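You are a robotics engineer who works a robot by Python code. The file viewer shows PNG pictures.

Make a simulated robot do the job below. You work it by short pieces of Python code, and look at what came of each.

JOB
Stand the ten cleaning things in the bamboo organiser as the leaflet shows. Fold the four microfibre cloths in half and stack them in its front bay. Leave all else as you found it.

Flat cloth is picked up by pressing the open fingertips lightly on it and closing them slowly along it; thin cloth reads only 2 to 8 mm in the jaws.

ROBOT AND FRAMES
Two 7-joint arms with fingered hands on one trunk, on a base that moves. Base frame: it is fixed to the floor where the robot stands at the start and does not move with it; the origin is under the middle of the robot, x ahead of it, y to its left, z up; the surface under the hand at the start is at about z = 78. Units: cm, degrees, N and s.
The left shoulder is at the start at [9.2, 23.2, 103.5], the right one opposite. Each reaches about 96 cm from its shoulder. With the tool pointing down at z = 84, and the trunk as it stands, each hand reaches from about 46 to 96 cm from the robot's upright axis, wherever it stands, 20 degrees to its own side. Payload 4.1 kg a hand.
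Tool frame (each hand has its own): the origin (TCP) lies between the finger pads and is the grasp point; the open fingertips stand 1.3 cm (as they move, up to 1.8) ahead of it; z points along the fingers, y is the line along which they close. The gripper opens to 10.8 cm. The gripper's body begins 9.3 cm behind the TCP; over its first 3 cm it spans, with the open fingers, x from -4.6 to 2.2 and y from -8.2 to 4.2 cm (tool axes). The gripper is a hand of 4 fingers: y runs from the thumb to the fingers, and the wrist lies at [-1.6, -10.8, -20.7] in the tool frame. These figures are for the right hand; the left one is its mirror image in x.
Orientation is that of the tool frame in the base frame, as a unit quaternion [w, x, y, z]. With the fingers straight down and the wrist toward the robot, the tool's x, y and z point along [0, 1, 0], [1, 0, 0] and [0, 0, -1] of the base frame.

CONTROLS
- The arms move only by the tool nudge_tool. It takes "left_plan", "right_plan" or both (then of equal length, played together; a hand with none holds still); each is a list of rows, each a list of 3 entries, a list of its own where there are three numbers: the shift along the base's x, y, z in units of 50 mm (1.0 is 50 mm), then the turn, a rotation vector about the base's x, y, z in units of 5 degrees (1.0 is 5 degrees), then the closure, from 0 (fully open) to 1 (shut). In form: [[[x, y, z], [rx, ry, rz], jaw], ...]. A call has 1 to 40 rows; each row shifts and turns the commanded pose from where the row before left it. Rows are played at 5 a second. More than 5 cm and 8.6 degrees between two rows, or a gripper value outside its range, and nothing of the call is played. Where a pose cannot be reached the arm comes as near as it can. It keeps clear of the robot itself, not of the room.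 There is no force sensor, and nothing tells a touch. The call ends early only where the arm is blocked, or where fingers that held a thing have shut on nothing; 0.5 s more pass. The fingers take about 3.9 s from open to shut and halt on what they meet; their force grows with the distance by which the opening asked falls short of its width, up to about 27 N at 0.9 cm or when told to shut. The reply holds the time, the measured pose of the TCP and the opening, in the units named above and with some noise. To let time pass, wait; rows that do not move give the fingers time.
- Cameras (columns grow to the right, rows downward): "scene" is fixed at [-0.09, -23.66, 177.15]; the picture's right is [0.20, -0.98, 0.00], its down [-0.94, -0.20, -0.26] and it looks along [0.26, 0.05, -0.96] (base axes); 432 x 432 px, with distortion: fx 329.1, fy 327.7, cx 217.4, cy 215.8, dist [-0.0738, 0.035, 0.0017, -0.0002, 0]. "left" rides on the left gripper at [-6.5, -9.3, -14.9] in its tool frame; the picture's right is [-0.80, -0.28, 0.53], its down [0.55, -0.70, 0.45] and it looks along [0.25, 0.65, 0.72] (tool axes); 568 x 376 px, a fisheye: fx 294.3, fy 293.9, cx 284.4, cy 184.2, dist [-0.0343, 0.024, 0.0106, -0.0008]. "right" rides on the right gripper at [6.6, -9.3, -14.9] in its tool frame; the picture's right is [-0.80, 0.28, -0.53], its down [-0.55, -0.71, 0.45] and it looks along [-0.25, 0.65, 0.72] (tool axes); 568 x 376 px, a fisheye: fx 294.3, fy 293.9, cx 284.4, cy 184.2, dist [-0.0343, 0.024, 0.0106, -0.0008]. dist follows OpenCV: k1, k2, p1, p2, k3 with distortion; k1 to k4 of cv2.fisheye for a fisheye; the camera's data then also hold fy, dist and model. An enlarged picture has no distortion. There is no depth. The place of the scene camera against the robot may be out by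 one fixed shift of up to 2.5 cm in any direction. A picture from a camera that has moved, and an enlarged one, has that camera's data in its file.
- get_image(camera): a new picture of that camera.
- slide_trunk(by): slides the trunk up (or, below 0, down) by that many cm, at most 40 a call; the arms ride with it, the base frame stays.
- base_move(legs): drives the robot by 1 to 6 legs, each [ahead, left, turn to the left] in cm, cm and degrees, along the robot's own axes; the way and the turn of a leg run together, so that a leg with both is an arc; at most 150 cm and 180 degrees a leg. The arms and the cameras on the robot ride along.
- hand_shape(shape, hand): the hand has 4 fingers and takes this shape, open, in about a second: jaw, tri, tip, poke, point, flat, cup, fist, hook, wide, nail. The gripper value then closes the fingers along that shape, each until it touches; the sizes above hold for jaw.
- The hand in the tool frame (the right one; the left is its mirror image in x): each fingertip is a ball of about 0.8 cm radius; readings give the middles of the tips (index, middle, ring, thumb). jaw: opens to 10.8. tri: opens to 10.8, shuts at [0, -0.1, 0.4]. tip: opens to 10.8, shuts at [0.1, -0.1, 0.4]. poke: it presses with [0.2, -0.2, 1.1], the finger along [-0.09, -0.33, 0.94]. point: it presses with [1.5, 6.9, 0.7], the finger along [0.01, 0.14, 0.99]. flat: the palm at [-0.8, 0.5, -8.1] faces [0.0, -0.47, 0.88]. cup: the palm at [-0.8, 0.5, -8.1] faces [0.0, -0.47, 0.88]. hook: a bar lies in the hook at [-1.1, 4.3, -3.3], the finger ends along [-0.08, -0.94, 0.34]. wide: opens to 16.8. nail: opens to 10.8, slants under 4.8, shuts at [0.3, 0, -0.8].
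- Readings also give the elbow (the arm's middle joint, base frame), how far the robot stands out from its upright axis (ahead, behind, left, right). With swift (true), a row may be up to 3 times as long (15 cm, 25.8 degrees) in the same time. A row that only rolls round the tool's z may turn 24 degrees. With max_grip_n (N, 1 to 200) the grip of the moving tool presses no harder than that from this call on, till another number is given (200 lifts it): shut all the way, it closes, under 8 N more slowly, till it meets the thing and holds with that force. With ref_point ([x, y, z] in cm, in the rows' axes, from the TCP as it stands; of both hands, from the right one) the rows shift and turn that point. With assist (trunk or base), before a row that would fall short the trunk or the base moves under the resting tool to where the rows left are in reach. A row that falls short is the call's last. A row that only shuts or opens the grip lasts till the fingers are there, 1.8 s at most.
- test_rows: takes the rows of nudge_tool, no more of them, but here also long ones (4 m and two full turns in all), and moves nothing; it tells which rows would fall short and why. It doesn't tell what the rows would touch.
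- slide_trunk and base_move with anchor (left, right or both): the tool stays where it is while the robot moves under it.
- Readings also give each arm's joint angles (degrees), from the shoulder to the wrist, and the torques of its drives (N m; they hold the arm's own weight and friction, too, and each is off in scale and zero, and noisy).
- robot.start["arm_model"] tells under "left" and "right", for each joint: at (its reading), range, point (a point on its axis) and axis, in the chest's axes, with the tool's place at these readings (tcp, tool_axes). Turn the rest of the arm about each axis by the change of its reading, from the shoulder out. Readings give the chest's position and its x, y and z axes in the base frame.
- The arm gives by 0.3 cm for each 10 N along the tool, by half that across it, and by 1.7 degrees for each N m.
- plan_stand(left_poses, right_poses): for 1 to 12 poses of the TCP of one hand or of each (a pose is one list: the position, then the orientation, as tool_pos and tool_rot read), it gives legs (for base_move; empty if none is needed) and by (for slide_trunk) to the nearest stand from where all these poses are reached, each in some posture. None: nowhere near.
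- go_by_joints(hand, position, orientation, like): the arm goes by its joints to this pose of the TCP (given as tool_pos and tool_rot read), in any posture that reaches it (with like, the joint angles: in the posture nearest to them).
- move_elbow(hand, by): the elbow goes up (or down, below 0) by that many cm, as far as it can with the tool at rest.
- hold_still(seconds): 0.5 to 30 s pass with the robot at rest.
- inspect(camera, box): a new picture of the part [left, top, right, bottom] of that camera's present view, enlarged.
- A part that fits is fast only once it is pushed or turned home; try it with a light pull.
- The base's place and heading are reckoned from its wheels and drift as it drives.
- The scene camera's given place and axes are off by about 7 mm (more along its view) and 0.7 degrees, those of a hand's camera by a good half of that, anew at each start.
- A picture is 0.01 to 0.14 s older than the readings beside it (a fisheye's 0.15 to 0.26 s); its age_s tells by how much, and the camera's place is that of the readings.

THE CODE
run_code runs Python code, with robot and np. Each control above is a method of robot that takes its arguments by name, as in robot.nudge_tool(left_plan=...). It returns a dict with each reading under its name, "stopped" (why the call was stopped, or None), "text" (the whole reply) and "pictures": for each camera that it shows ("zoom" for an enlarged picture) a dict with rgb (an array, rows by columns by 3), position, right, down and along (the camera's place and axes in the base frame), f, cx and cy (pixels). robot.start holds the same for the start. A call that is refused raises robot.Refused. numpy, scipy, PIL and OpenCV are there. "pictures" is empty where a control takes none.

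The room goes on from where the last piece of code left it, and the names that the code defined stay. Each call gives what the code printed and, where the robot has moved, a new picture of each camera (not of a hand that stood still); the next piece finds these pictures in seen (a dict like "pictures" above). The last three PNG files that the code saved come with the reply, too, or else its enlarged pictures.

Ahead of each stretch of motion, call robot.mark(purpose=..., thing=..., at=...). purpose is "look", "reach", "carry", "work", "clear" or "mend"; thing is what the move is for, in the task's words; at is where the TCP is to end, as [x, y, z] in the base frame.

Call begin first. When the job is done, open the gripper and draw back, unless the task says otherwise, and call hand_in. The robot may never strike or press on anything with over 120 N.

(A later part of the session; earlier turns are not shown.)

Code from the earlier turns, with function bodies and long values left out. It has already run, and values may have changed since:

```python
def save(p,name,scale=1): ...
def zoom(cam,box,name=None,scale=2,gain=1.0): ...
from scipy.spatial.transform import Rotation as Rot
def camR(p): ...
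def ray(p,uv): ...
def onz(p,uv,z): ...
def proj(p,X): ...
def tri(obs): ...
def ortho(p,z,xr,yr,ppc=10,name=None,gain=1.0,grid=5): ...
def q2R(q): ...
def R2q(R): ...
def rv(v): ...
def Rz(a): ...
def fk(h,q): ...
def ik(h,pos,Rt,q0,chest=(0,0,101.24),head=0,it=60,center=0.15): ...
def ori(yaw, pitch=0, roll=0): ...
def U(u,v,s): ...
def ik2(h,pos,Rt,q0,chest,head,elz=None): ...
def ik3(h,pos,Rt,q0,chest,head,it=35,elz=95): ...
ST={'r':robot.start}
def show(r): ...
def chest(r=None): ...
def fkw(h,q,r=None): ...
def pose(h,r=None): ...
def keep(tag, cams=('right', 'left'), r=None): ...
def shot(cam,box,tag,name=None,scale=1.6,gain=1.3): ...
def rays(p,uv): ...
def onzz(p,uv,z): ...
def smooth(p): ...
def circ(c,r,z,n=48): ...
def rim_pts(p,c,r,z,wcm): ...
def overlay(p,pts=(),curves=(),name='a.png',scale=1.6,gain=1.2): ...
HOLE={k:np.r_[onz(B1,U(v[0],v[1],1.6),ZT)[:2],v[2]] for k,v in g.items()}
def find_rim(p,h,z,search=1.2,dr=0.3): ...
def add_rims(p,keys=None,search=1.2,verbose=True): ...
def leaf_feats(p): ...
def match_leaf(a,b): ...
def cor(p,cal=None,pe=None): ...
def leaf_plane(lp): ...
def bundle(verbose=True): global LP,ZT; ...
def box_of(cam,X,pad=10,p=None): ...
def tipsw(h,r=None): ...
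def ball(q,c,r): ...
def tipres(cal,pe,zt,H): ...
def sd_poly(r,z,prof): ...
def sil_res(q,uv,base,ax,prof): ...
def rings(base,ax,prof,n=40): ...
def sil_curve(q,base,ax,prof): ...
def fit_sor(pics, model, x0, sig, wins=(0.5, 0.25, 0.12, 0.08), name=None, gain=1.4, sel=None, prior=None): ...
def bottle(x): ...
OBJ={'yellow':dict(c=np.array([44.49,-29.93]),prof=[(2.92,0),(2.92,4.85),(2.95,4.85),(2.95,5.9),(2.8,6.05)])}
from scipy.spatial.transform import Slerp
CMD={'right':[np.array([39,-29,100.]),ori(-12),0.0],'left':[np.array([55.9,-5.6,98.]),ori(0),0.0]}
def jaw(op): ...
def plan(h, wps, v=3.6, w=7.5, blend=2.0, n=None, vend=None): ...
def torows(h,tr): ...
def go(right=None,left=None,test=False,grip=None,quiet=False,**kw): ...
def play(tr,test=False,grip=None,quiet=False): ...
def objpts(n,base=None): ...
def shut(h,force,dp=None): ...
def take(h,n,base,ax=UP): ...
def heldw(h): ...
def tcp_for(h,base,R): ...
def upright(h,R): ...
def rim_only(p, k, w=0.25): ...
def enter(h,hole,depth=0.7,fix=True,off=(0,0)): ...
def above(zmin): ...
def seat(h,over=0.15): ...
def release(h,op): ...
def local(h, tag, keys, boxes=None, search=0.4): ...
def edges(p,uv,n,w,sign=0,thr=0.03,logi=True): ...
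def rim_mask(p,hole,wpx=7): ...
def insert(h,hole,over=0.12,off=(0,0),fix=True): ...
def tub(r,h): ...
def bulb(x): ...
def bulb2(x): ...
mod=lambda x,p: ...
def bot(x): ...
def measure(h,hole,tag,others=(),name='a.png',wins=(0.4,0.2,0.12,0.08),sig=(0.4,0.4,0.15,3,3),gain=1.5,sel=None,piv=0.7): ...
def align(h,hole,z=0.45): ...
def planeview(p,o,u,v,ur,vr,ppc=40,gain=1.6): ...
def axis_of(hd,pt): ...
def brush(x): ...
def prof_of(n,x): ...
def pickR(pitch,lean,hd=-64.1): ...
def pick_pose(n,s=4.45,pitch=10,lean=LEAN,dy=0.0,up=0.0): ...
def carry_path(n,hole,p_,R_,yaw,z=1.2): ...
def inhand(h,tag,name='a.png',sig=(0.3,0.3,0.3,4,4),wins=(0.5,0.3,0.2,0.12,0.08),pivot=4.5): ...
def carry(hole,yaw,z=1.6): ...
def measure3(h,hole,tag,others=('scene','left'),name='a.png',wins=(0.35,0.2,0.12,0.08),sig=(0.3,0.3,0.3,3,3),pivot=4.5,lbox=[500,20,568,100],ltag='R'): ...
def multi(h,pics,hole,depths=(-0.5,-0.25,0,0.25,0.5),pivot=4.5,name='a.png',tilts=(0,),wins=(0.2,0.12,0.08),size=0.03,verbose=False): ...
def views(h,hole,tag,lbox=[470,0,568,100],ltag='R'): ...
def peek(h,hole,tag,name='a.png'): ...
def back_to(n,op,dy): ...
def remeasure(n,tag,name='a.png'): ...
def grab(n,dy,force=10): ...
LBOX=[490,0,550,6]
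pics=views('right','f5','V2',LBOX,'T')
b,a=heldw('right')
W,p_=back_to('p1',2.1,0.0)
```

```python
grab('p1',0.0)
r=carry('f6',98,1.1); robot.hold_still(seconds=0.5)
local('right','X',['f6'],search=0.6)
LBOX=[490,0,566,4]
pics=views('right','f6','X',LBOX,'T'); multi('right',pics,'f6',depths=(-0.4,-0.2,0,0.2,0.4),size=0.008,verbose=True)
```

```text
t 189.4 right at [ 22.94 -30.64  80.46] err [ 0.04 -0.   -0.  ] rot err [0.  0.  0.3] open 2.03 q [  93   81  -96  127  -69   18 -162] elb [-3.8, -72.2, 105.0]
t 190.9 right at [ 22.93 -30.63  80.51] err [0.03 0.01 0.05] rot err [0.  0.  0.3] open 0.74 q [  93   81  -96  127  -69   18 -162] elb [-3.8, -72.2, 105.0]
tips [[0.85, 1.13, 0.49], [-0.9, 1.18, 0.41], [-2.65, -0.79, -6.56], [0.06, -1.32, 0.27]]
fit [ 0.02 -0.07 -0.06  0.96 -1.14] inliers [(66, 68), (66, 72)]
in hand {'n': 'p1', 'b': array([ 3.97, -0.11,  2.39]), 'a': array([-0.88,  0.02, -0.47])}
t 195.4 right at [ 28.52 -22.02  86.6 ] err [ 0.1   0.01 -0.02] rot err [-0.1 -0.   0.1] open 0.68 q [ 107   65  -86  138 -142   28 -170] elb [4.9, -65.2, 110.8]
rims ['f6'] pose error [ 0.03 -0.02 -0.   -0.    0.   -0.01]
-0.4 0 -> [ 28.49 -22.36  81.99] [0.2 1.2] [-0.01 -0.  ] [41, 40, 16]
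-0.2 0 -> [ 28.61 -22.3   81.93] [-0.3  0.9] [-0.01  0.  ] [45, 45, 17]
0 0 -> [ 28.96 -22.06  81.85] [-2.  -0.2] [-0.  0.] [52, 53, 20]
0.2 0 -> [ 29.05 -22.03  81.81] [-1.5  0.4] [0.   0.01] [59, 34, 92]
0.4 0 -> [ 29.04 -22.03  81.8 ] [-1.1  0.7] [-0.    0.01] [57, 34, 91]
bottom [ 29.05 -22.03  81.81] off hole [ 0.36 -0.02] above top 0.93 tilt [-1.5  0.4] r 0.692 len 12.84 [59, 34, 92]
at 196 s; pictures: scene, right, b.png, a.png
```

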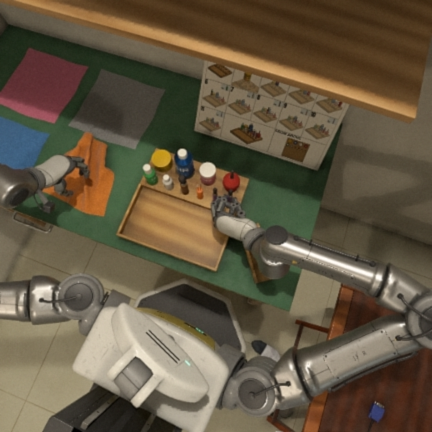

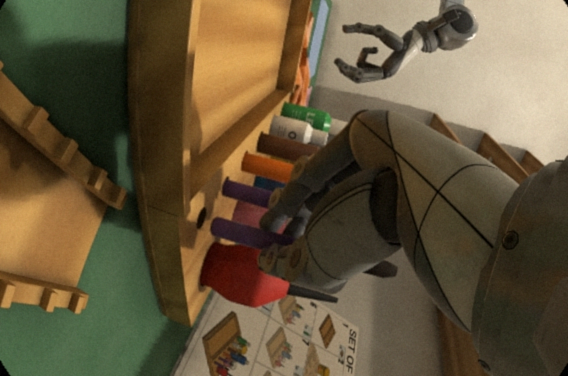

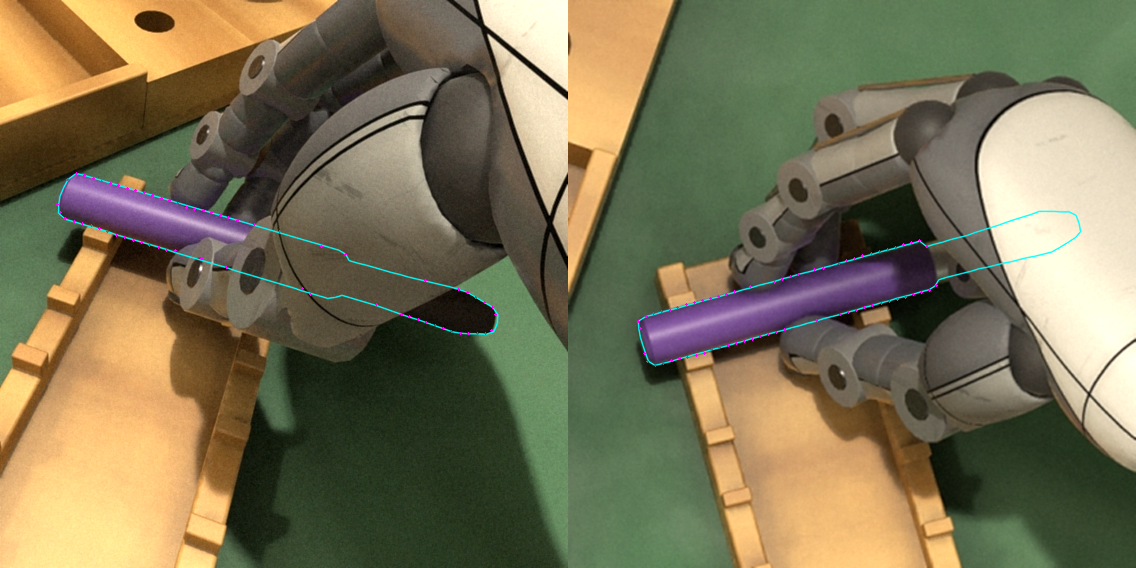

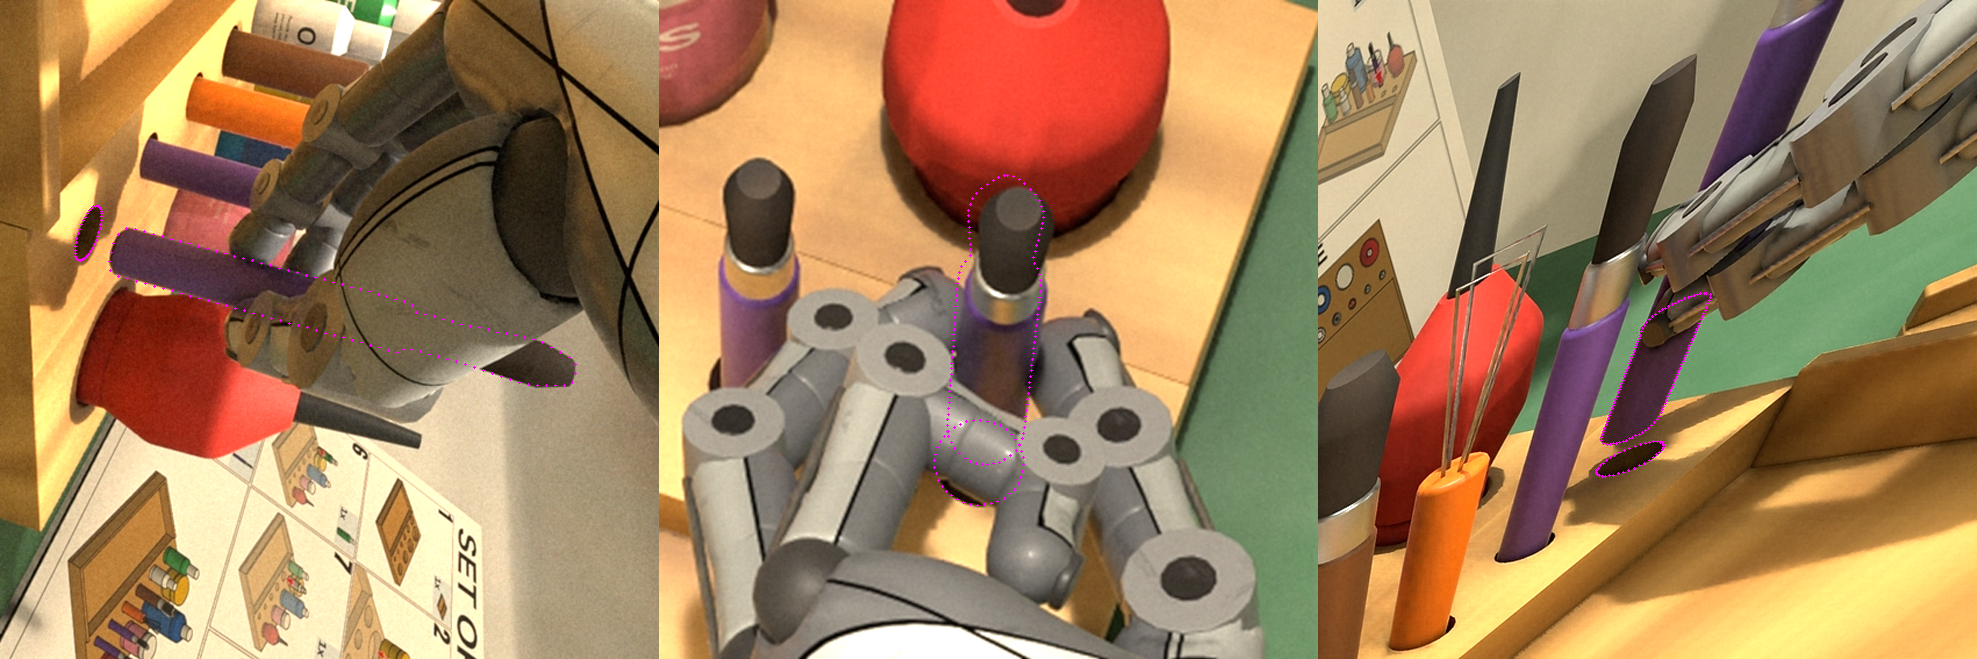

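```python
multi('right',pics,'f6',depths=(0,-0.1),tilts=(-1.5,-3),size=0.008,verbose=True,name='b.png')
r=align('right','f6',0.45); robot.hold_still(seconds=0.5)
local('right','X2',['f6'],search=0.6)
pics=views('right','f6','X2',LBOX,'T'); multi('right',pics,'f6',depths=(-0.15,0,0.15),tilts=(-1,1),size=0.008,verbose=True)
```

```text
0 -1.5 -> [ 29.07 -21.99  81.8 ] [-2.4 -0.6] [-0.    0.01] [49, 75, 94]
0 -3 -> [ 29.07 -21.99  81.8 ] [-2.4 -0.7] [-0.    0.01] [47, 76, 92]
-0.1 -1.5 -> [ 29.07 -21.99  81.8 ] [-2.4 -0.7] [-0.    0.01] [50, 76, 95]
-0.1 -3 -> [ 29.07 -22.    81.79] [-2.4 -0.7] [-0.    0.01] [47, 76, 94]
bottom [ 29.07 -21.99  81.8 ] off hole [0.38 0.01] above top 0.92 tilt [-2.4 -0.7] r 0.691 len 12.93 [50, 76, 95]
t 196.8 right at [ 28.29 -21.97  86.18] err [0.04 0.02 0.01] rot err [ 0. -0.  0.] open 0.68 q [ 111   65  -90  138 -142   26 -168] elb [4.8, -64.4, 112.5]
rims ['f6'] pose error [ 0.04 -0.03  0.   -0.   -0.   -0.01]
-0.15 -1 -> [ 28.7  -21.96  81.33] [-0.2 -0.4] [-0. -0.] [56, 75, 84]
-0.15 1 -> [ 28.68 -21.97  81.33] [-0.2 -0.3] [ 0. -0.] [55, 75, 81]
0 -1 -> [ 28.7  -21.96  81.33] [-0.2 -0.4] [-0. -0.] [55, 75, 86]
0 1 -> [ 28.69 -21.96  81.32] [-0.2 -0.4] [-0. -0.] [56, 74, 85]
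0.15 -1 -> [ 28.69 -21.96  81.32] [-0.2 -0.4] [-0. -0.] [55, 75, 85]
0.15 1 -> [ 28.69 -21.96  81.33] [-0.2 -0.4] [-0. -0.] [55, 74, 85]
bottom [ 28.7  -21.96  81.33] off hole [0.01 0.05] above top 0.44 tilt [-0.2 -0.4] r 0.689 len 12.9 [55, 75, 86]
at 197 s; pictures: scene, right, b.png, a.png
```

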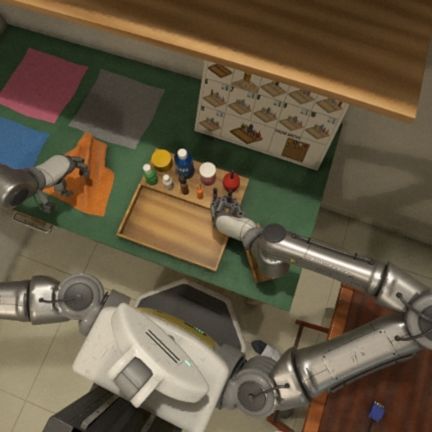

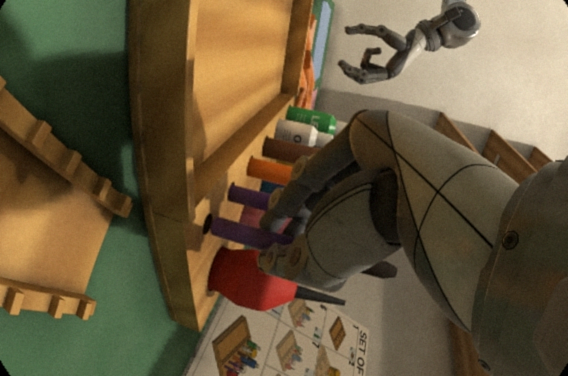

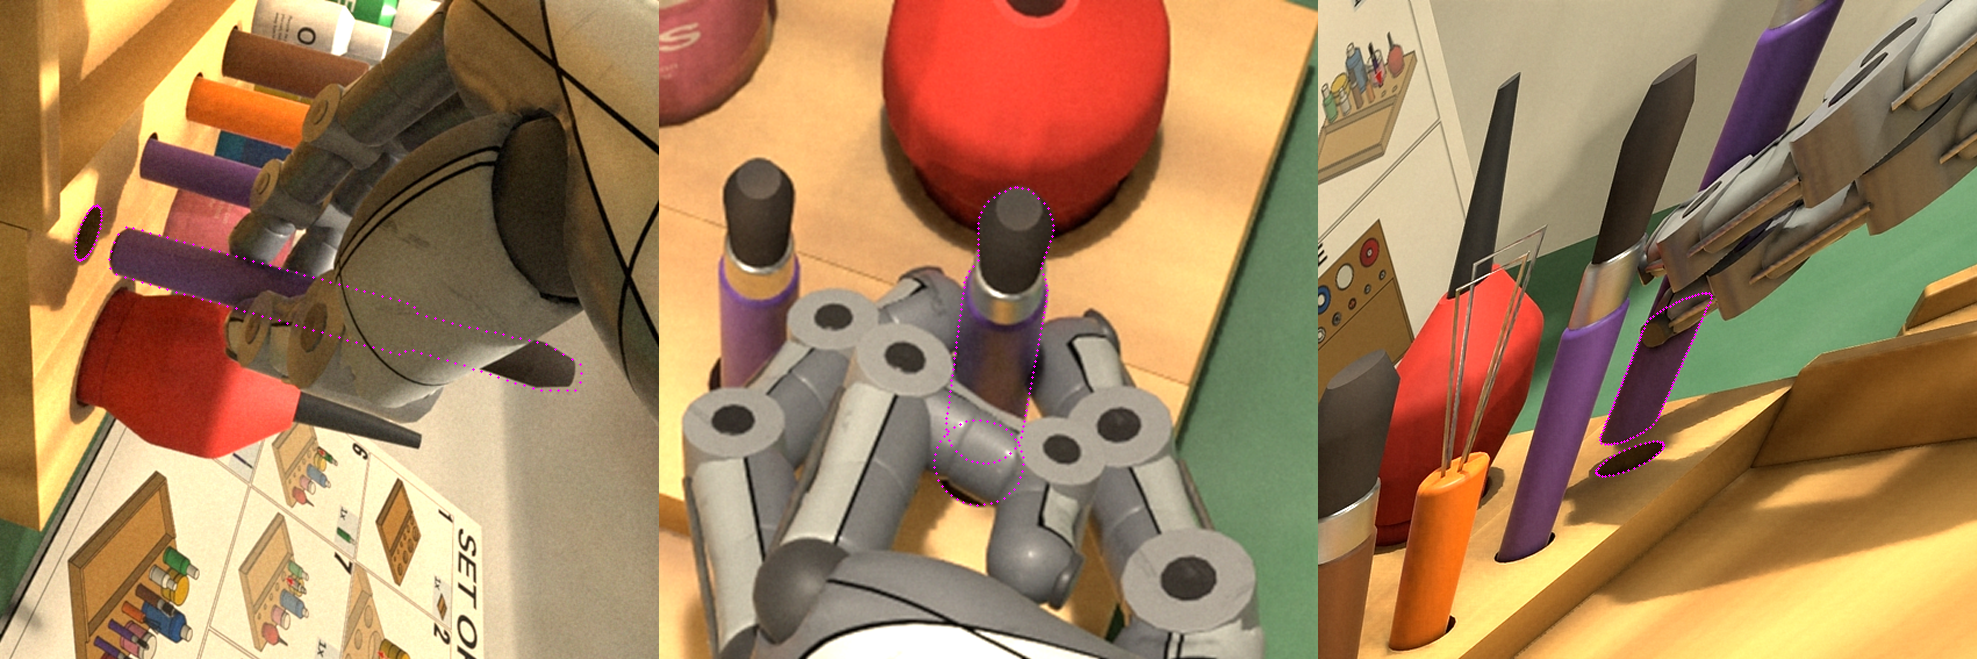

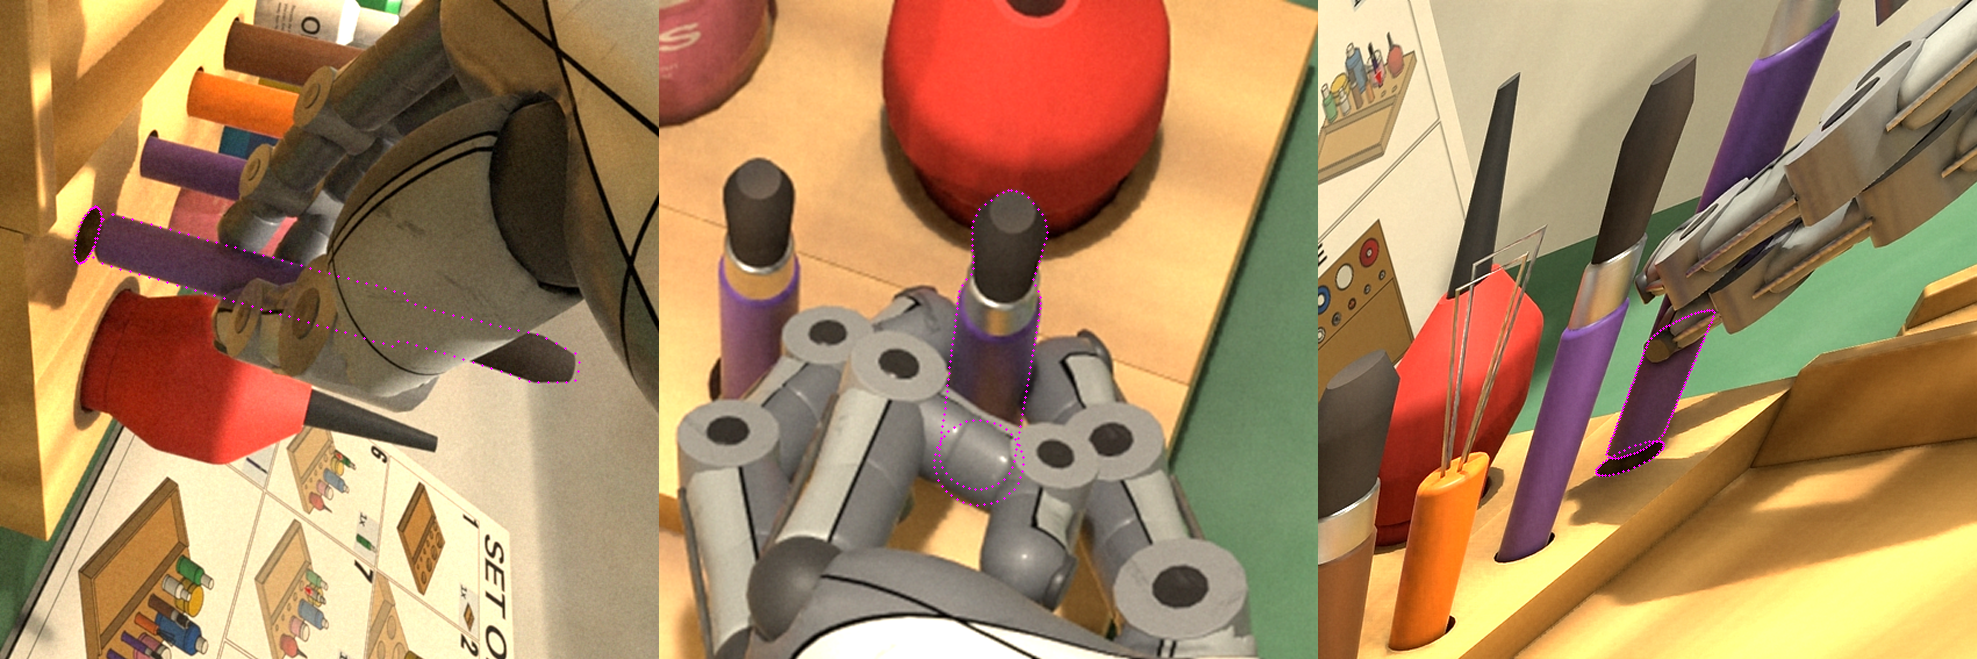

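```python
r=insert('right','f6',0.12); peek('right','f6','X2','c.png')
robot.mark(purpose='clear',thing='second purple brush',at=(CMD['right'][0]+[-5,-1,3]).tolist())
r=release('right',2.1)
SC=shot('scene',[0,30,190,240],'B'); ortho(cor(SC),78.2,(8,82),(0,75),12,'a.png',1.4)
SO=shot('scene',[110,140,260,290],'B'); ortho(cor(SO),81.0,(5,45),(-30,15),20,'b.png',1.2,grid=2)
```

```text
t 198.7 right at [ 28.32 -22.01  85.05] err [ 0.06 -0.    0.02] rot err [-0.2  0.2  0. ] open 0.63 q [ 110   64  -90  138 -143   27 -168] elb [5.5, -64.3, 111.9]
t 200.1 right at [ 28.33 -22.    83.65] err [ 0.07  0.01 -0.01] rot err [-0.3  0.2 -0.1] open 0.63 q [ 107   63  -89  138 -145   29 -167] elb [6.2, -64.5, 110.4]
dtorque [ 0.13  1.25 -0.3  -0.15  0.   -0.12 -0.04]
t 201.6 right at [ 28.33 -22.01  83.65] err [ 0.07 -0.   -0.01] rot err [-0.3  0.2 -0.1] open 2.36 q [ 107   63  -89  138 -145   29 -167] elb [6.2, -64.5, 110.4]
at 202 s; pictures: scene, right, c.png, a.png, b.png
```

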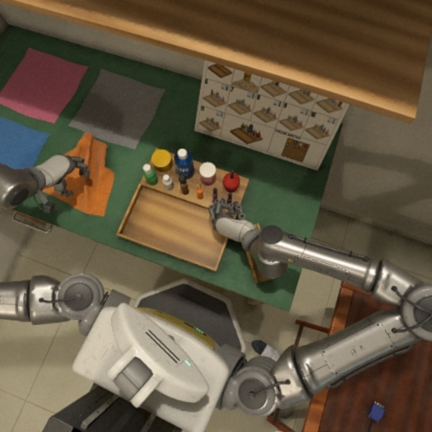

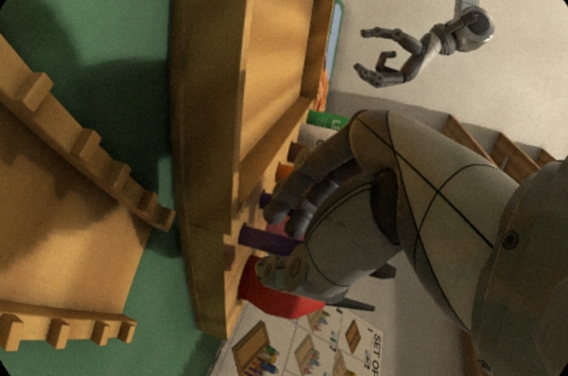

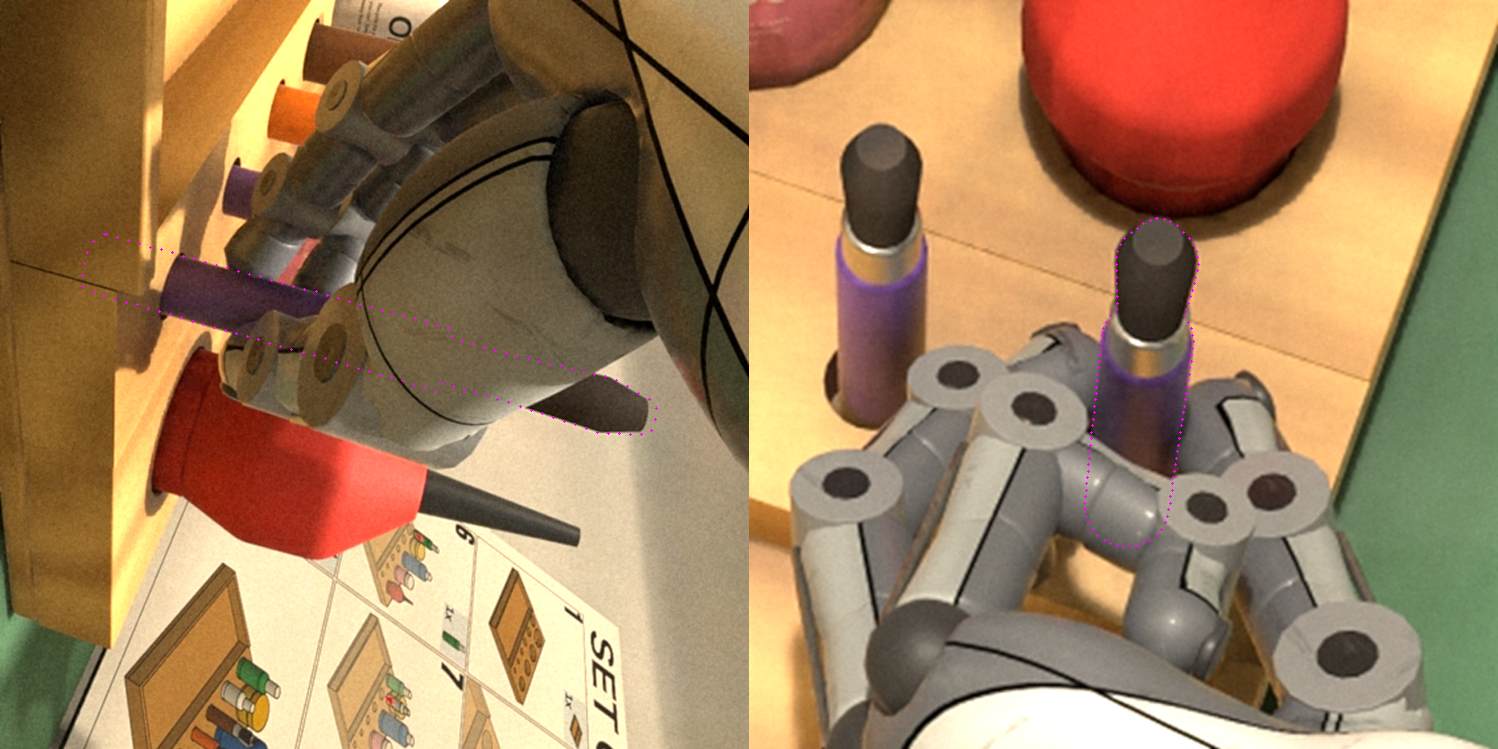

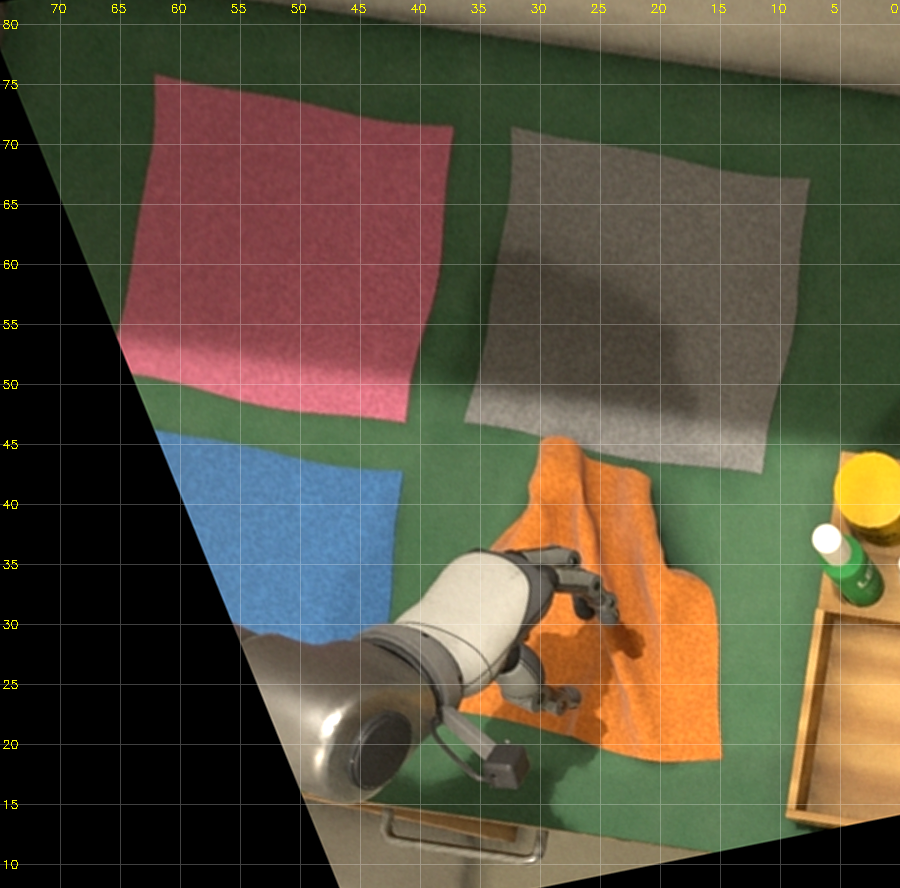

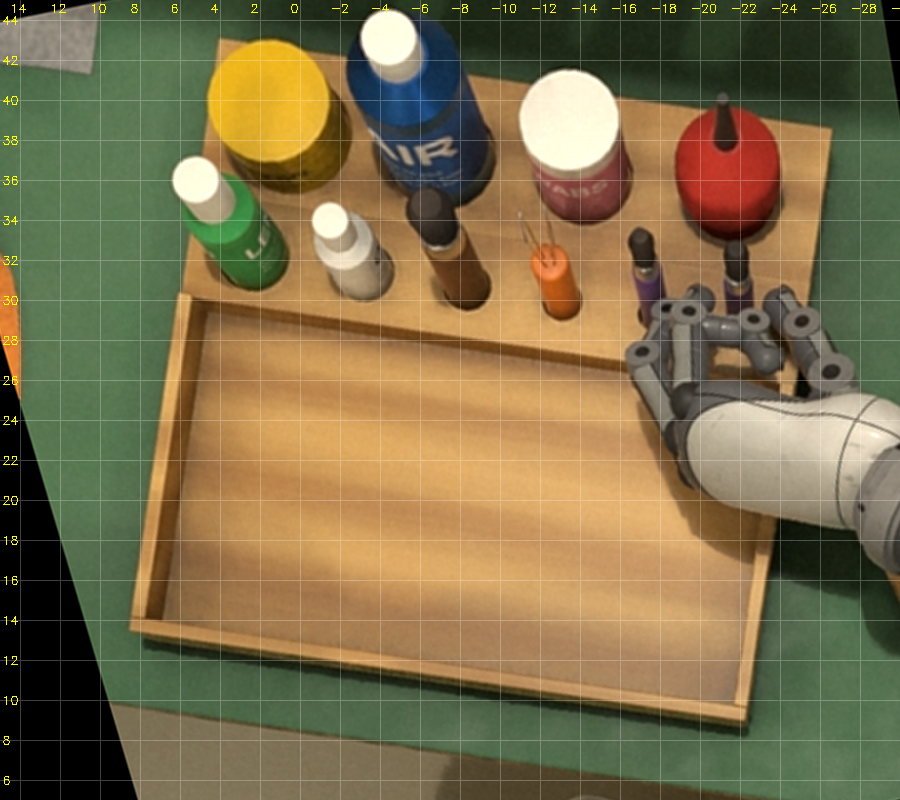

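```python
PW=shot('right',[290,0,568,200],'X3','a.png',1.7,1.3)
PW2=shot('right',[200,0,480,10],'X3','b.png',1.7,1.3)
PW3=shot('left',[0,100,200,376],'T','c.png',1.7,1.6)
```

```text
at 202 s; pictures: a.png, b.png, c.png
```

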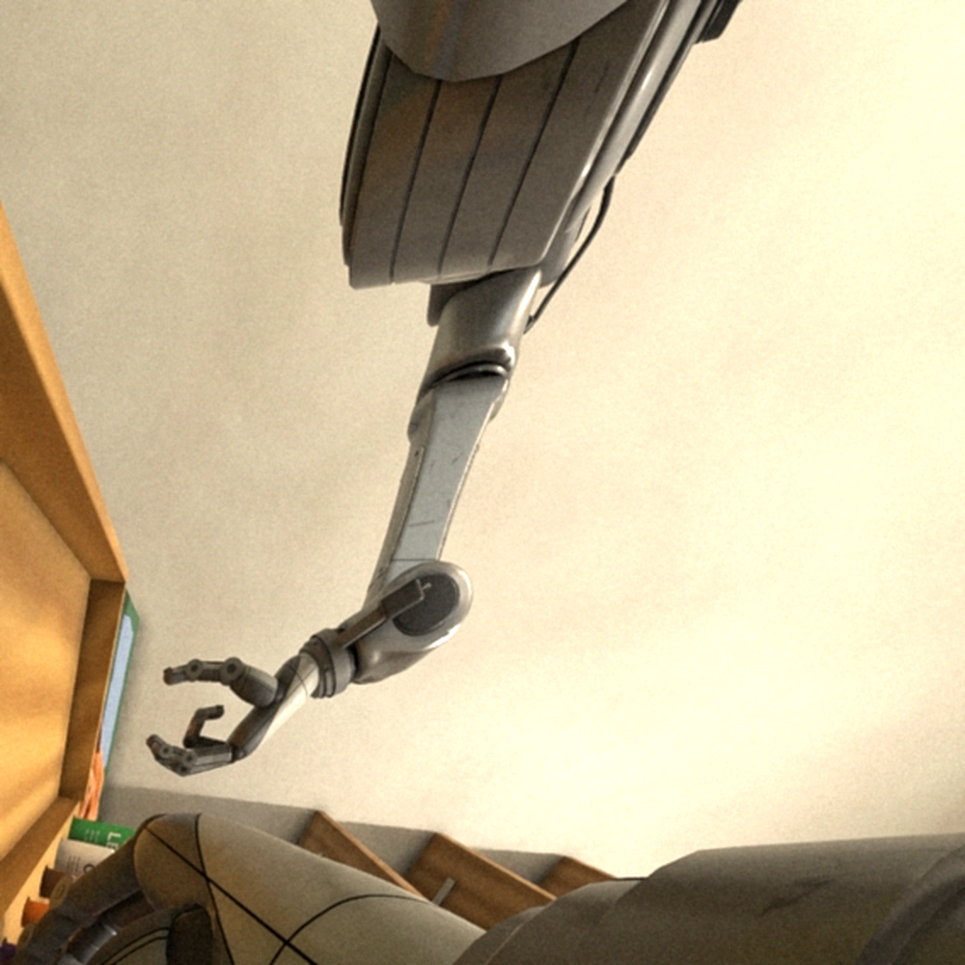

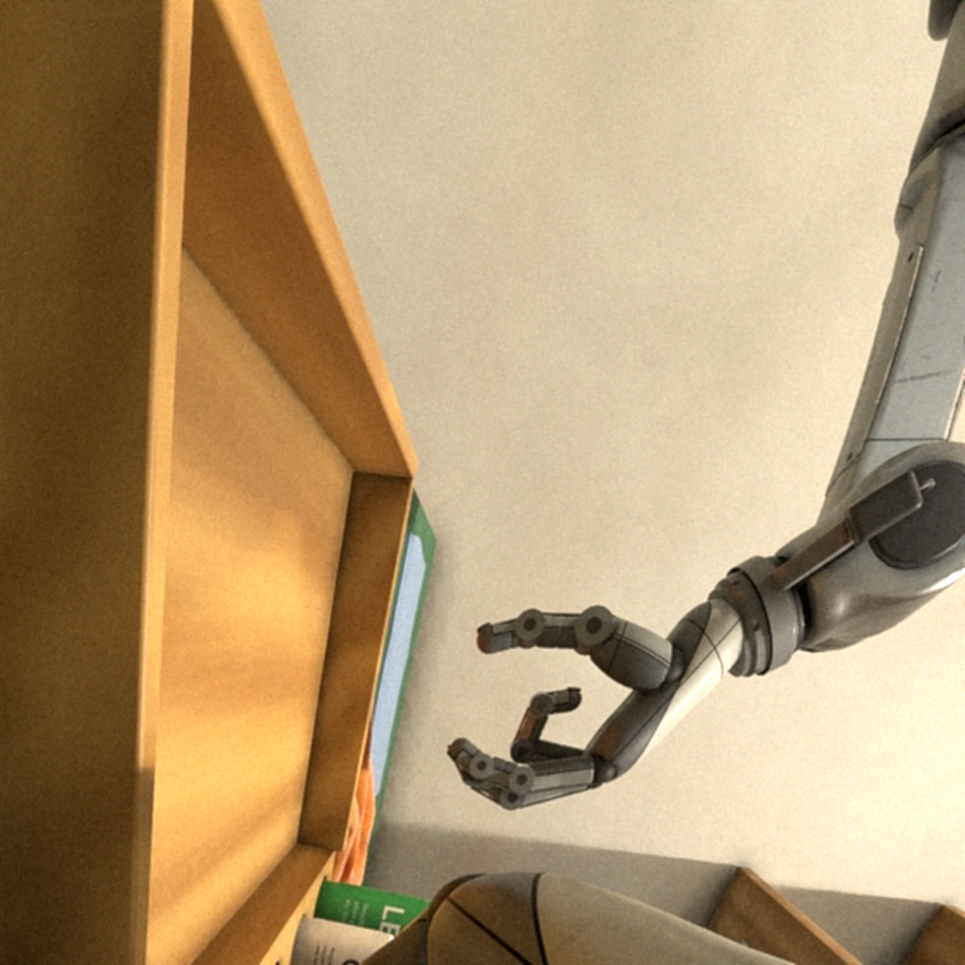

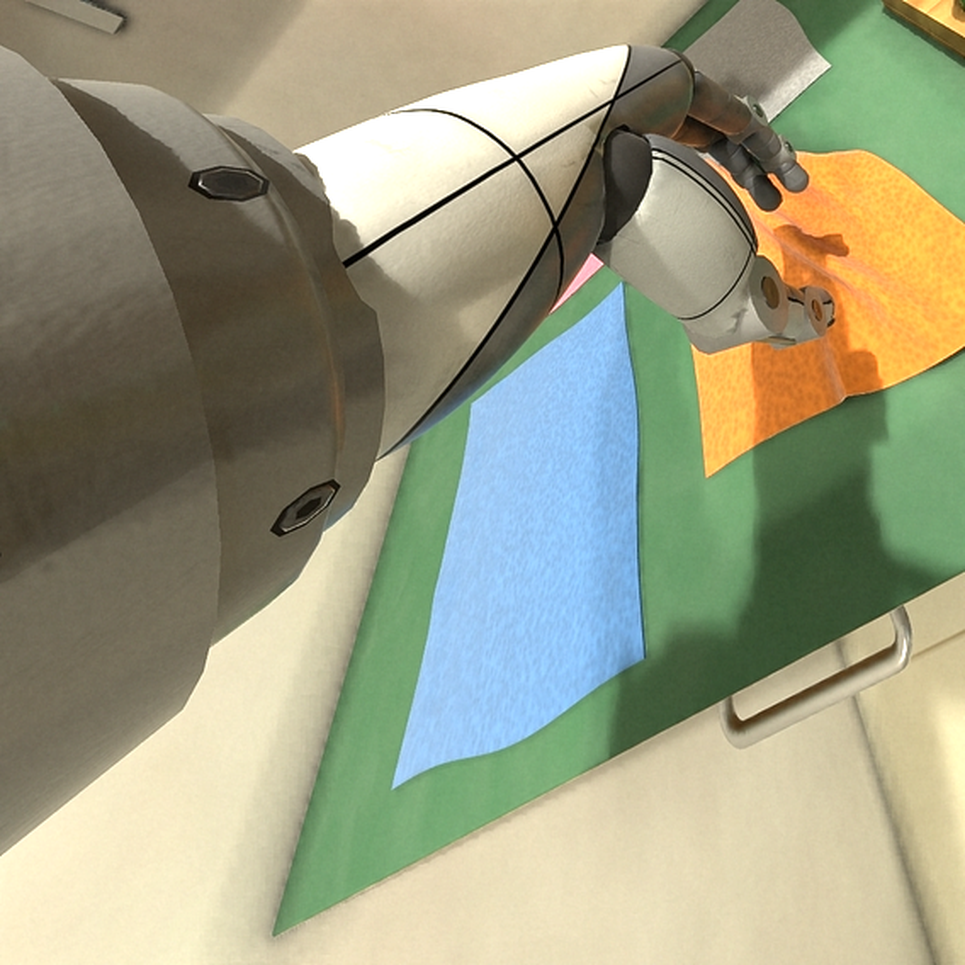

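```python
q=cor(PW3)
for n,uv in (('blue far-right',(623,283)),('blue far-left',(472,405)),('blue near-left',(393,790)),('blue near-right',(645,659)),('orange near-left',(706,477)),('table corner',(274,935)),('table left',(410,443)),('table front',(964,572))):
    print(n,onz(q,U(*uv,1.7),78.2))
print('wall foot',onz(q,U(858,700,1.7),0),onz(q,U(932,960,1.7),0))
print('handle',*tri([(q,U(737,738,1.7)),(cor(SC),proj(cor(SC),[12.3,42.8,78.2]))]),*tri([(q,U(905,660,1.7)),(cor(SC),proj(cor(SC),[10.5,29.8,78.2]))]))
qs=cor(PW); d=ray(qs,U(318,811,1.7)); n_=Rz(-8.3)@np.array([1,0,0]); o=qs['position']; print('shelf left rear',o+d*((np.array([75.0,8,0])-o)@n_)/(d@n_))
PF=shot('left',[100,330,568,376],'T','a.png',1.7,1.3)
p=shot('scene',[0,200,200,432],'B','b.png',2,1.3)
```

```text
blue far-right [42.43 41.39 78.2 ]
blue far-left [46.74 66.04 78.2 ]
blue near-left [22.39 69.83 78.2 ]
blue near-right [18.09 45.28 78.2 ]
orange near-left [22.97 38.04 78.2 ]
table corner [20.92 82.25 78.2 ]
table left [50.65 78.74 78.2 ]
table front [12.67 26.67 78.2 ]
wall foot [ 3.33 86.48  0.  ] [-19.77  90.62   0.  ]
handle [13.23 48.11 70.31] [0.2 0.2] [11.26 33.76 72.06] [0.46 0.46]
shelf left rear [108.74 239.29 189.79]
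at 202 s; pictures: a.png, b.png
```

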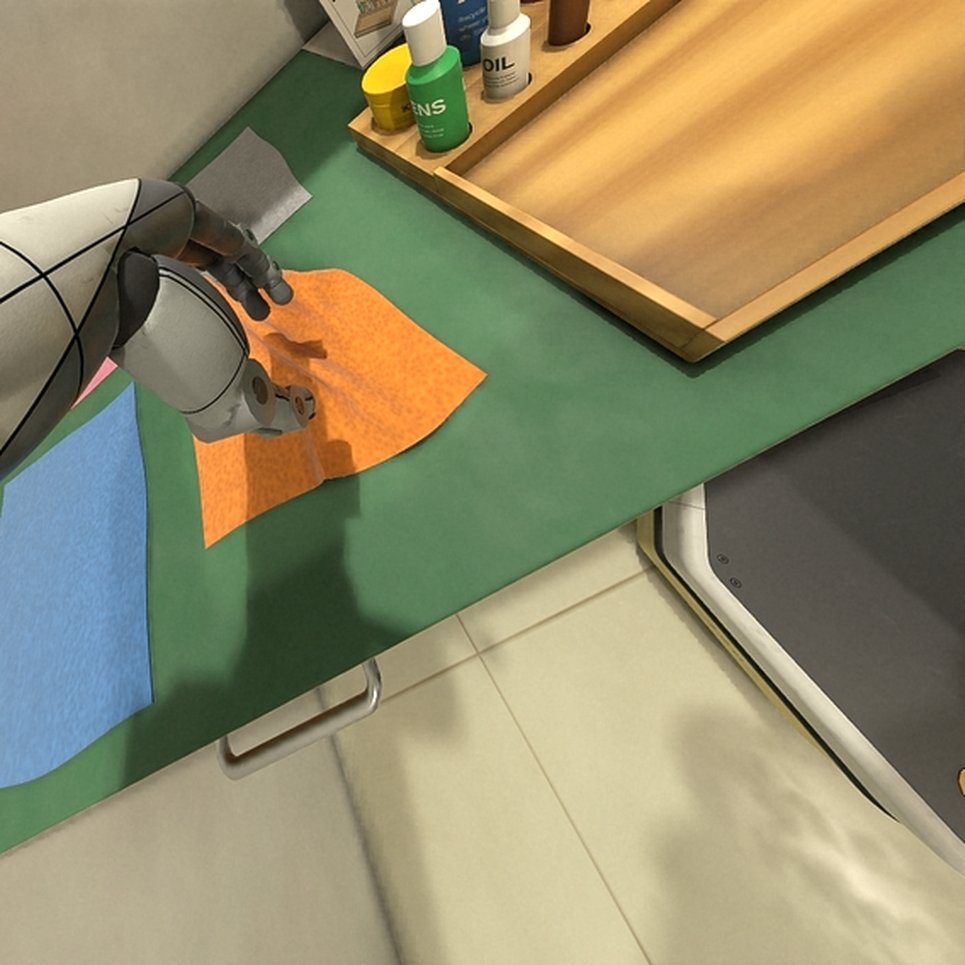

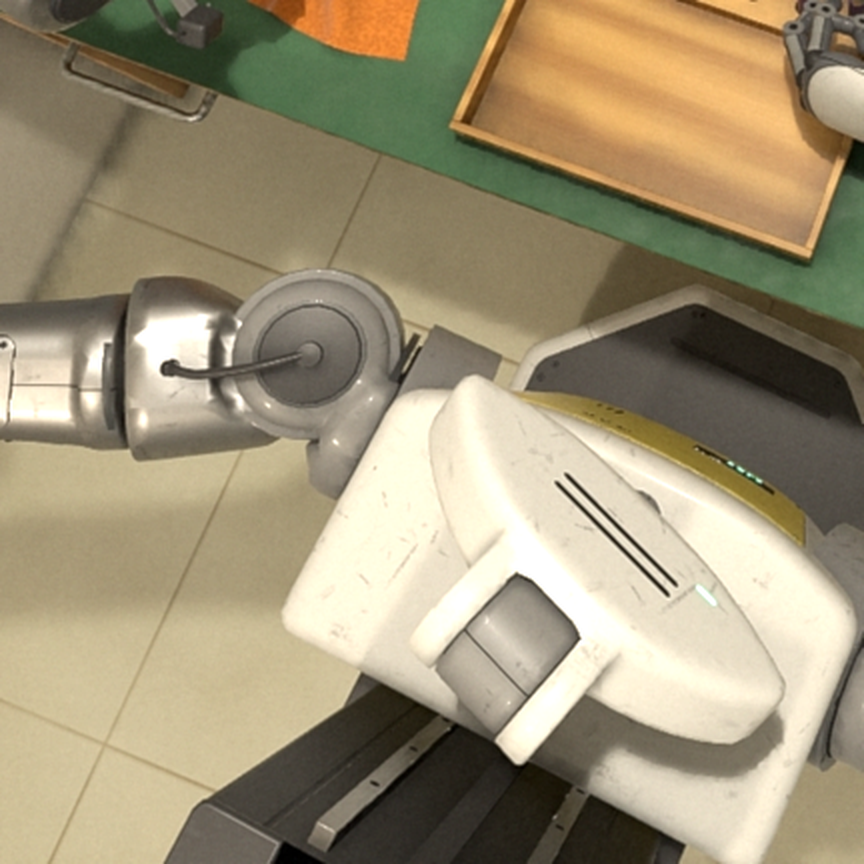

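```python
TH=-8.3; RT=Rz(TH)
def tw(u,v,z): return RT@np.array([u,v,z],float)
def wt(p): return RT.T@np.array(p,float)
def pairik(uc,vc,z,yawR,yawL,bu,bv,bh,cz,pit=0,half=10.5):
    out=''
    for h,s,yw in (('right',-1,yawR),('left',1,yawL)):
        q,e,m,P=ik3(h,tw(uc,vc+s*half,z),ori(TH+yw,pit),[85,60,-70,100,-105,60,-130],tw(bu,bv,cz),TH+bh,it=80,elz=88)
        A=fk(h,q)[3]@Rz(TH+bh).T; fe=P[5]+(6.4 if h=='left' else -6.4)*A[5]
        out+='\n   %-5s e%.1f m%3.0f %s elb %s fe %s'%(h,e,m,q.round(0),wt(P[3]).round(0),wt(fe).round(0))
    return out
for cz in (92.3,101):
    print('chest z',cz)
    print(' grey',pairik(53.2,29.9,79.3,0,0,-18,26,0,cz))
    print(' orange',pairik(24,29.9,79.3,0,0,-26,26,0,cz))
    print(' pink',pairik(53.2,59.8,79.3,15,15,-14,32,15,cz))
    print(' blue',pairik(24,59.8,79.3,15,15,-25,34,18,cz))
    print(' bay',pairik(16.5,-5.4,82,0,0,-30,-3,0,cz,25))
    print(' bay hi',pairik(26,-5.4,96,0,0,-30,-3,0,cz,0))
```

```text
chest z 92.3
 grey 
   right e0.0 m 53 [ 103.   46.  -92.   82. -102.   62. -116.] elb [ 25. -10. 107.] fe [ 47.  15. 103.]
   left  e0.0 m 50 [ 100.   55.  -90.   86. -102.   61. -122.] elb [ 23.  68. 106.] fe [ 47.  45. 103.]
 orange 
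   right e0.0 m 21 [ 115.   54.  -96.  123. -106.   70.  -82.] elb [ 12. -12. 114.] fe [ 18.  19. 104.]
   left  e0.0 m 16 [ 110.   67.  -94.  128. -108.   70.  -91.] elb [  8.  73. 112.] fe [ 18.  42. 104.]
 pink 
   right e0.0 m 51 [ 106.   39.  -93.   81. -102.   64. -110.] elb [ 37.  13. 108.] fe [ 48.  44. 104.]
   left  e0.0 m 39 [  97.   57.  -90.   78.  -99.   57. -133.] elb [ 13.  84. 105.] fe [ 45.  74. 103.]
 blue 
   right e0.0 m 29 [ 118.   43.  -97.  115. -103.   71.  -77.] elb [ 23.  17. 115.] fe [ 18.  48. 104.]
   left  e0.0 m 29 [ 100.   73.  -88.  115. -106.   64. -113.] elb [ -9.  92. 107.] fe [ 17.  73. 104.]
 bay 
   right e0.0 m -5 [ 128.   54. -107.  149. -132.   84.  -50.] elb [  5. -40. 120.] fe [  0. -13. 100.]
   left  e0.0 m  0 [ 133.   42. -108.  144. -126.   83.  -42.] elb [  5.  26. 123.] fe [ -0.   2. 100.]
 bay hi 
   right e0.0 m 39 [ 121.   67.  -90.  105.  -88.   75. -115.] elb [  2. -48. 117.] fe [ 20. -20. 120.]
   left  e0.0 m 40 [ 123.   60.  -91.  103.  -87.   75. -111.] elb [  4.  38. 118.] fe [ 20.   9. 120.]
chest z 101
 grey 
   right e0.0 m 54 [  96.   43.  -93.   83. -110.   58. -110.] elb [ 26.  -9. 111.] fe [ 47.  16. 104.]
   left  e0.0 m 53 [  93.   52.  -92.   86. -111.   56. -116.] elb [ 24.  68. 110.] fe [ 47.  45. 103.]
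 orange 
   right e0.0 m 20 [ 107.   48. -101.  124. -119.   70.  -72.] elb [ 16. -10. 118.] fe [ 18.  20. 104.]
   left  e0.0 m 15 [ 101.   62.  -97.  129. -122.   69.  -81.] elb [ 12.  71. 116.] fe [ 18.  41. 104.]
 pink 
   right e0.0 m 53 [  99.   36.  -94.   82. -111.   61. -104.] elb [ 38.  14. 112.] fe [ 48.  45. 104.]
   left  e0.0 m 44 [  90.   55.  -91.   79. -106.   51. -128.] elb [ 14.  85. 109.] fe [ 45.  74. 103.]
 blue 
   right e0.0 m 28 [ 111.   37. -101.  116. -114.   70.  -68.] elb [ 25.  20. 119.] fe [ 18.  49. 104.]
   left  e0.0 m 28 [  90.   69.  -89.  116. -119.   61. -105.] elb [ -7.  93. 112.] fe [ 17.  72. 104.]
 bay 
   right e0.0 m -5 [ 123.   34. -123.  149. -145.   90.  -27.] elb [ 11. -28. 125.] fe [ -1. -12.  99.]
   left  e0.0 m  1 [ 128.   24. -120.  143. -137.   87.  -22.] elb [  9.  15. 126.] fe [-1.  1. 98.]
 bay hi 
   right e0.0 m 32 [ 114.   66.  -91.  112.  -97.   70. -106.] elb [  4. -48. 123.] fe [ 20. -19. 120.]
   left  e0.0 m 34 [ 117.   58.  -92.  110.  -97.   71. -101.] elb [  6.  38. 124.] fe [ 20.   8. 120.]
at 202 s; pictures: none, as the robot has not moved
```

```python
p0,R0=CMD['right'][:2]; zh=R0[:,2].copy(); zh[2]=0; zh/=np.linalg.norm(zh); R1=ori(-10); S=Slerp([0,1],Rot.from_matrix([R0,R1])); p1=p0-zh*4+[0,0,1.5]
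robot.mark(purpose='clear',thing='second purple brush',at=[21,-33,92])
r=go([(p1,R0,None),(p1-zh*2+[0,-1,3.5],S(0.1).as_matrix(),None),([21,-33,92],R1,jaw(3.6))],blend=1.2,v=3.4)
robot.mark(purpose='reach',thing='grey cloth',at=tw(53,19.4,79.3).tolist())
def resync(hs=('right','left')):
    for h in hs:
        p,R=pose(h); CMD[h][0]=p; CMD[h][1]=R
r=show(robot.slide_trunk(by=8))
for h in CMD: CMD[h][0]=CMD[h][0]+[0,0,8]
def leg_to(u,v,hd):
    x,y,h=ST['r']['robot x, y, heading']; d=Rz(-h)@(tw(u,v,0)-[x,y,0]); dt=TH+hd-h; a=np.radians(dt)/2
    b=Rz(-dt/2)@d*(a/np.sin(a) if abs(a)>1e-4 else 1); return [float(b[0]),float(b[1]),float(dt)]
print(leg_to(-19,22,0))
r=show(robot.base_move(legs=[leg_to(-19,22,0)],anchor='left')); print(wt(np.r_[r['robot x, y, heading'][:2],0]))
```

```text
TEST: right hand would fall short: row 4, 5 (row 4: joint 4, 7 at its end (1 is at the shoulder); short by 2.3 cm and 6.0 degrees; another posture of the arm reaches the last pose; with assist the robot looks for a place from which the rows are in reach)
right fingertips at the last pose, as now bent (base frame): [[23.1, -32.3, 91.6], [22.7, -34.2, 91.6], [19.8, -35.5, 98.1], [19.1, -32.7, 91.7]]
Traceback (most recent call last):
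  File "code92", line 4, in <module>
    r=go([(p1,R0,None),(p1-zh*2+[0,-1,3.5],S(0.1).as_matrix(),None),([21,-33,92],R1,jaw(3.6))],blend=1.2,v=3.4)
  File "code23", line 42, in go
    return play(tr,test,grip,quiet)
  File "code24", line 6, in play
    if not t['text'].startswith('every row is in reach'): print('TEST:',t['text'][:900]); raise RuntimeError('rows fall short')
                                                                                          ^^^^^^^^^^^^^^^^^^^^^^^^^^^^^^^^^^^^^
RuntimeError: rows fall short
at 202 s; pictures: scene
```

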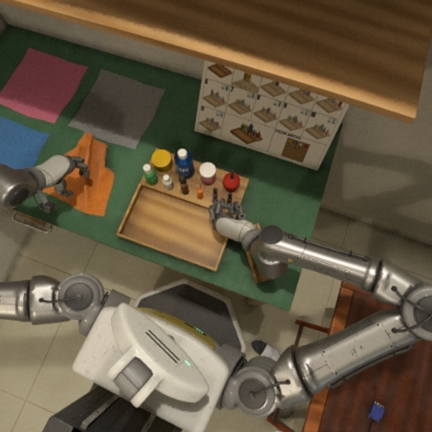

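```python
print(CMD)
show(ST['r'])
print([k for k in ST['r'].keys()])
print(ST['r']['text'][:3000])
```

```text
{'right': [array([ 28.26, -22.01,  83.66]), array([[-0.5 , -0.14,  0.85],
       [-0.06,  0.99,  0.12],
       [-0.86,  0.01, -0.51]]), 0.8037383177570093], 'left': [array([25., 22., 87.]), array([[ 0.26,  0.97,  0.  ],
       [ 0.97, -0.26,  0.  ],
       [ 0.  ,  0.  , -1.  ]]), 0.5327102803738317]}
t 201.6 stopped None base [-19.14, -12.56, -13.4] chest [-19.06, -12.42, 92.26]
left [24.92, 21.94, 86.93] [0.002, 0.793, 0.609, 0.0] open 5.06 tri q [87.1, 137.6, -78.5, 130.7, -73.6, 55.8, -167.2] elbow [-13.7, 43.7, 105.9]
right [28.33, -22.01, 83.65] [0.493, -0.058, 0.867, 0.037] open 2.36 tri q [106.7, 63.0, -89.0, 138.2, -145.3, 28.8, -167.3] elbow [6.2, -64.5, 110.4]
['stopped', 'text', 'time', 'left_tool_pos', 'left_tool_rot', 'left_opening', 'left_shape', 'left_fingertips', 'left_joint angles', 'left_joint torques', 'left_elbow', 'right_tool_pos', 'right_tool_rot', 'right_opening', 'right_shape', 'right_fingertips', 'right_joint angles', 'right_joint torques', 'right_elbow', "right joints allow a turn about the tool's z of", 'trunk travel left (down, up)', 'robot x, y, heading', 'stands out', 'chest position', 'chest axes', 'pictures']
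time: 201.6
left_tool_pos: [24.92, 21.94, 86.93]
left_tool_rot: [0.002, 0.793, 0.609, 0.0]
left_opening: 5.06
left_shape: tri
left_fingertips: [[-0.9, 3.3, 0.45], [0.93, 3.27, 0.4], [2.69, -0.78, -5.97], [0.29, -3.3, 0.29]]
left_joint angles: [87.1, 137.6, -78.5, 130.7, -73.6, 55.8, -167.2]
left_joint torques: [2.96, 0.79, 7.93, -3.74, 0.99, -0.68, 0.01]
left_elbow: [-13.7, 43.7, 105.9]
right_tool_pos: [28.33, -22.01, 83.65]
right_tool_rot: [0.493, -0.058, 0.867, 0.037]
right_opening: 2.36
right_shape: tri
right_fingertips: [[1.02, 1.93, 0.37], [-0.88, 1.95, 0.39], [-2.65, -0.74, -6.05], [-0.01, -2.01, 0.35]]
right_joint angles: [106.7, 63.0, -89.0, 138.2, -145.3, 28.8, -167.3]
right_joint torques: [13.9, 4.01, 7.77, -2.78, -0.08, -0.13, 0.07]
right_elbow: [6.2, -64.5, 110.4]
right joints allow a turn about the tool's z of: [20.0, -80.0]
trunk travel left (down, up): [-42.9, 51.1]
robot x, y, heading: [-19.14, -12.56, -13.4]
stands out: [51.0, 29.0, 64.0, 52.0]
chest position: [-19.06, -12.42, 92.26]
chest axes: [[0.9732, -0.2301, -0.0022], [0.2301, 0.9732, -0.0011], [0.0024, 0.0006, 1.0]]
at 202 s; pictures: none, as the robot has not moved
```

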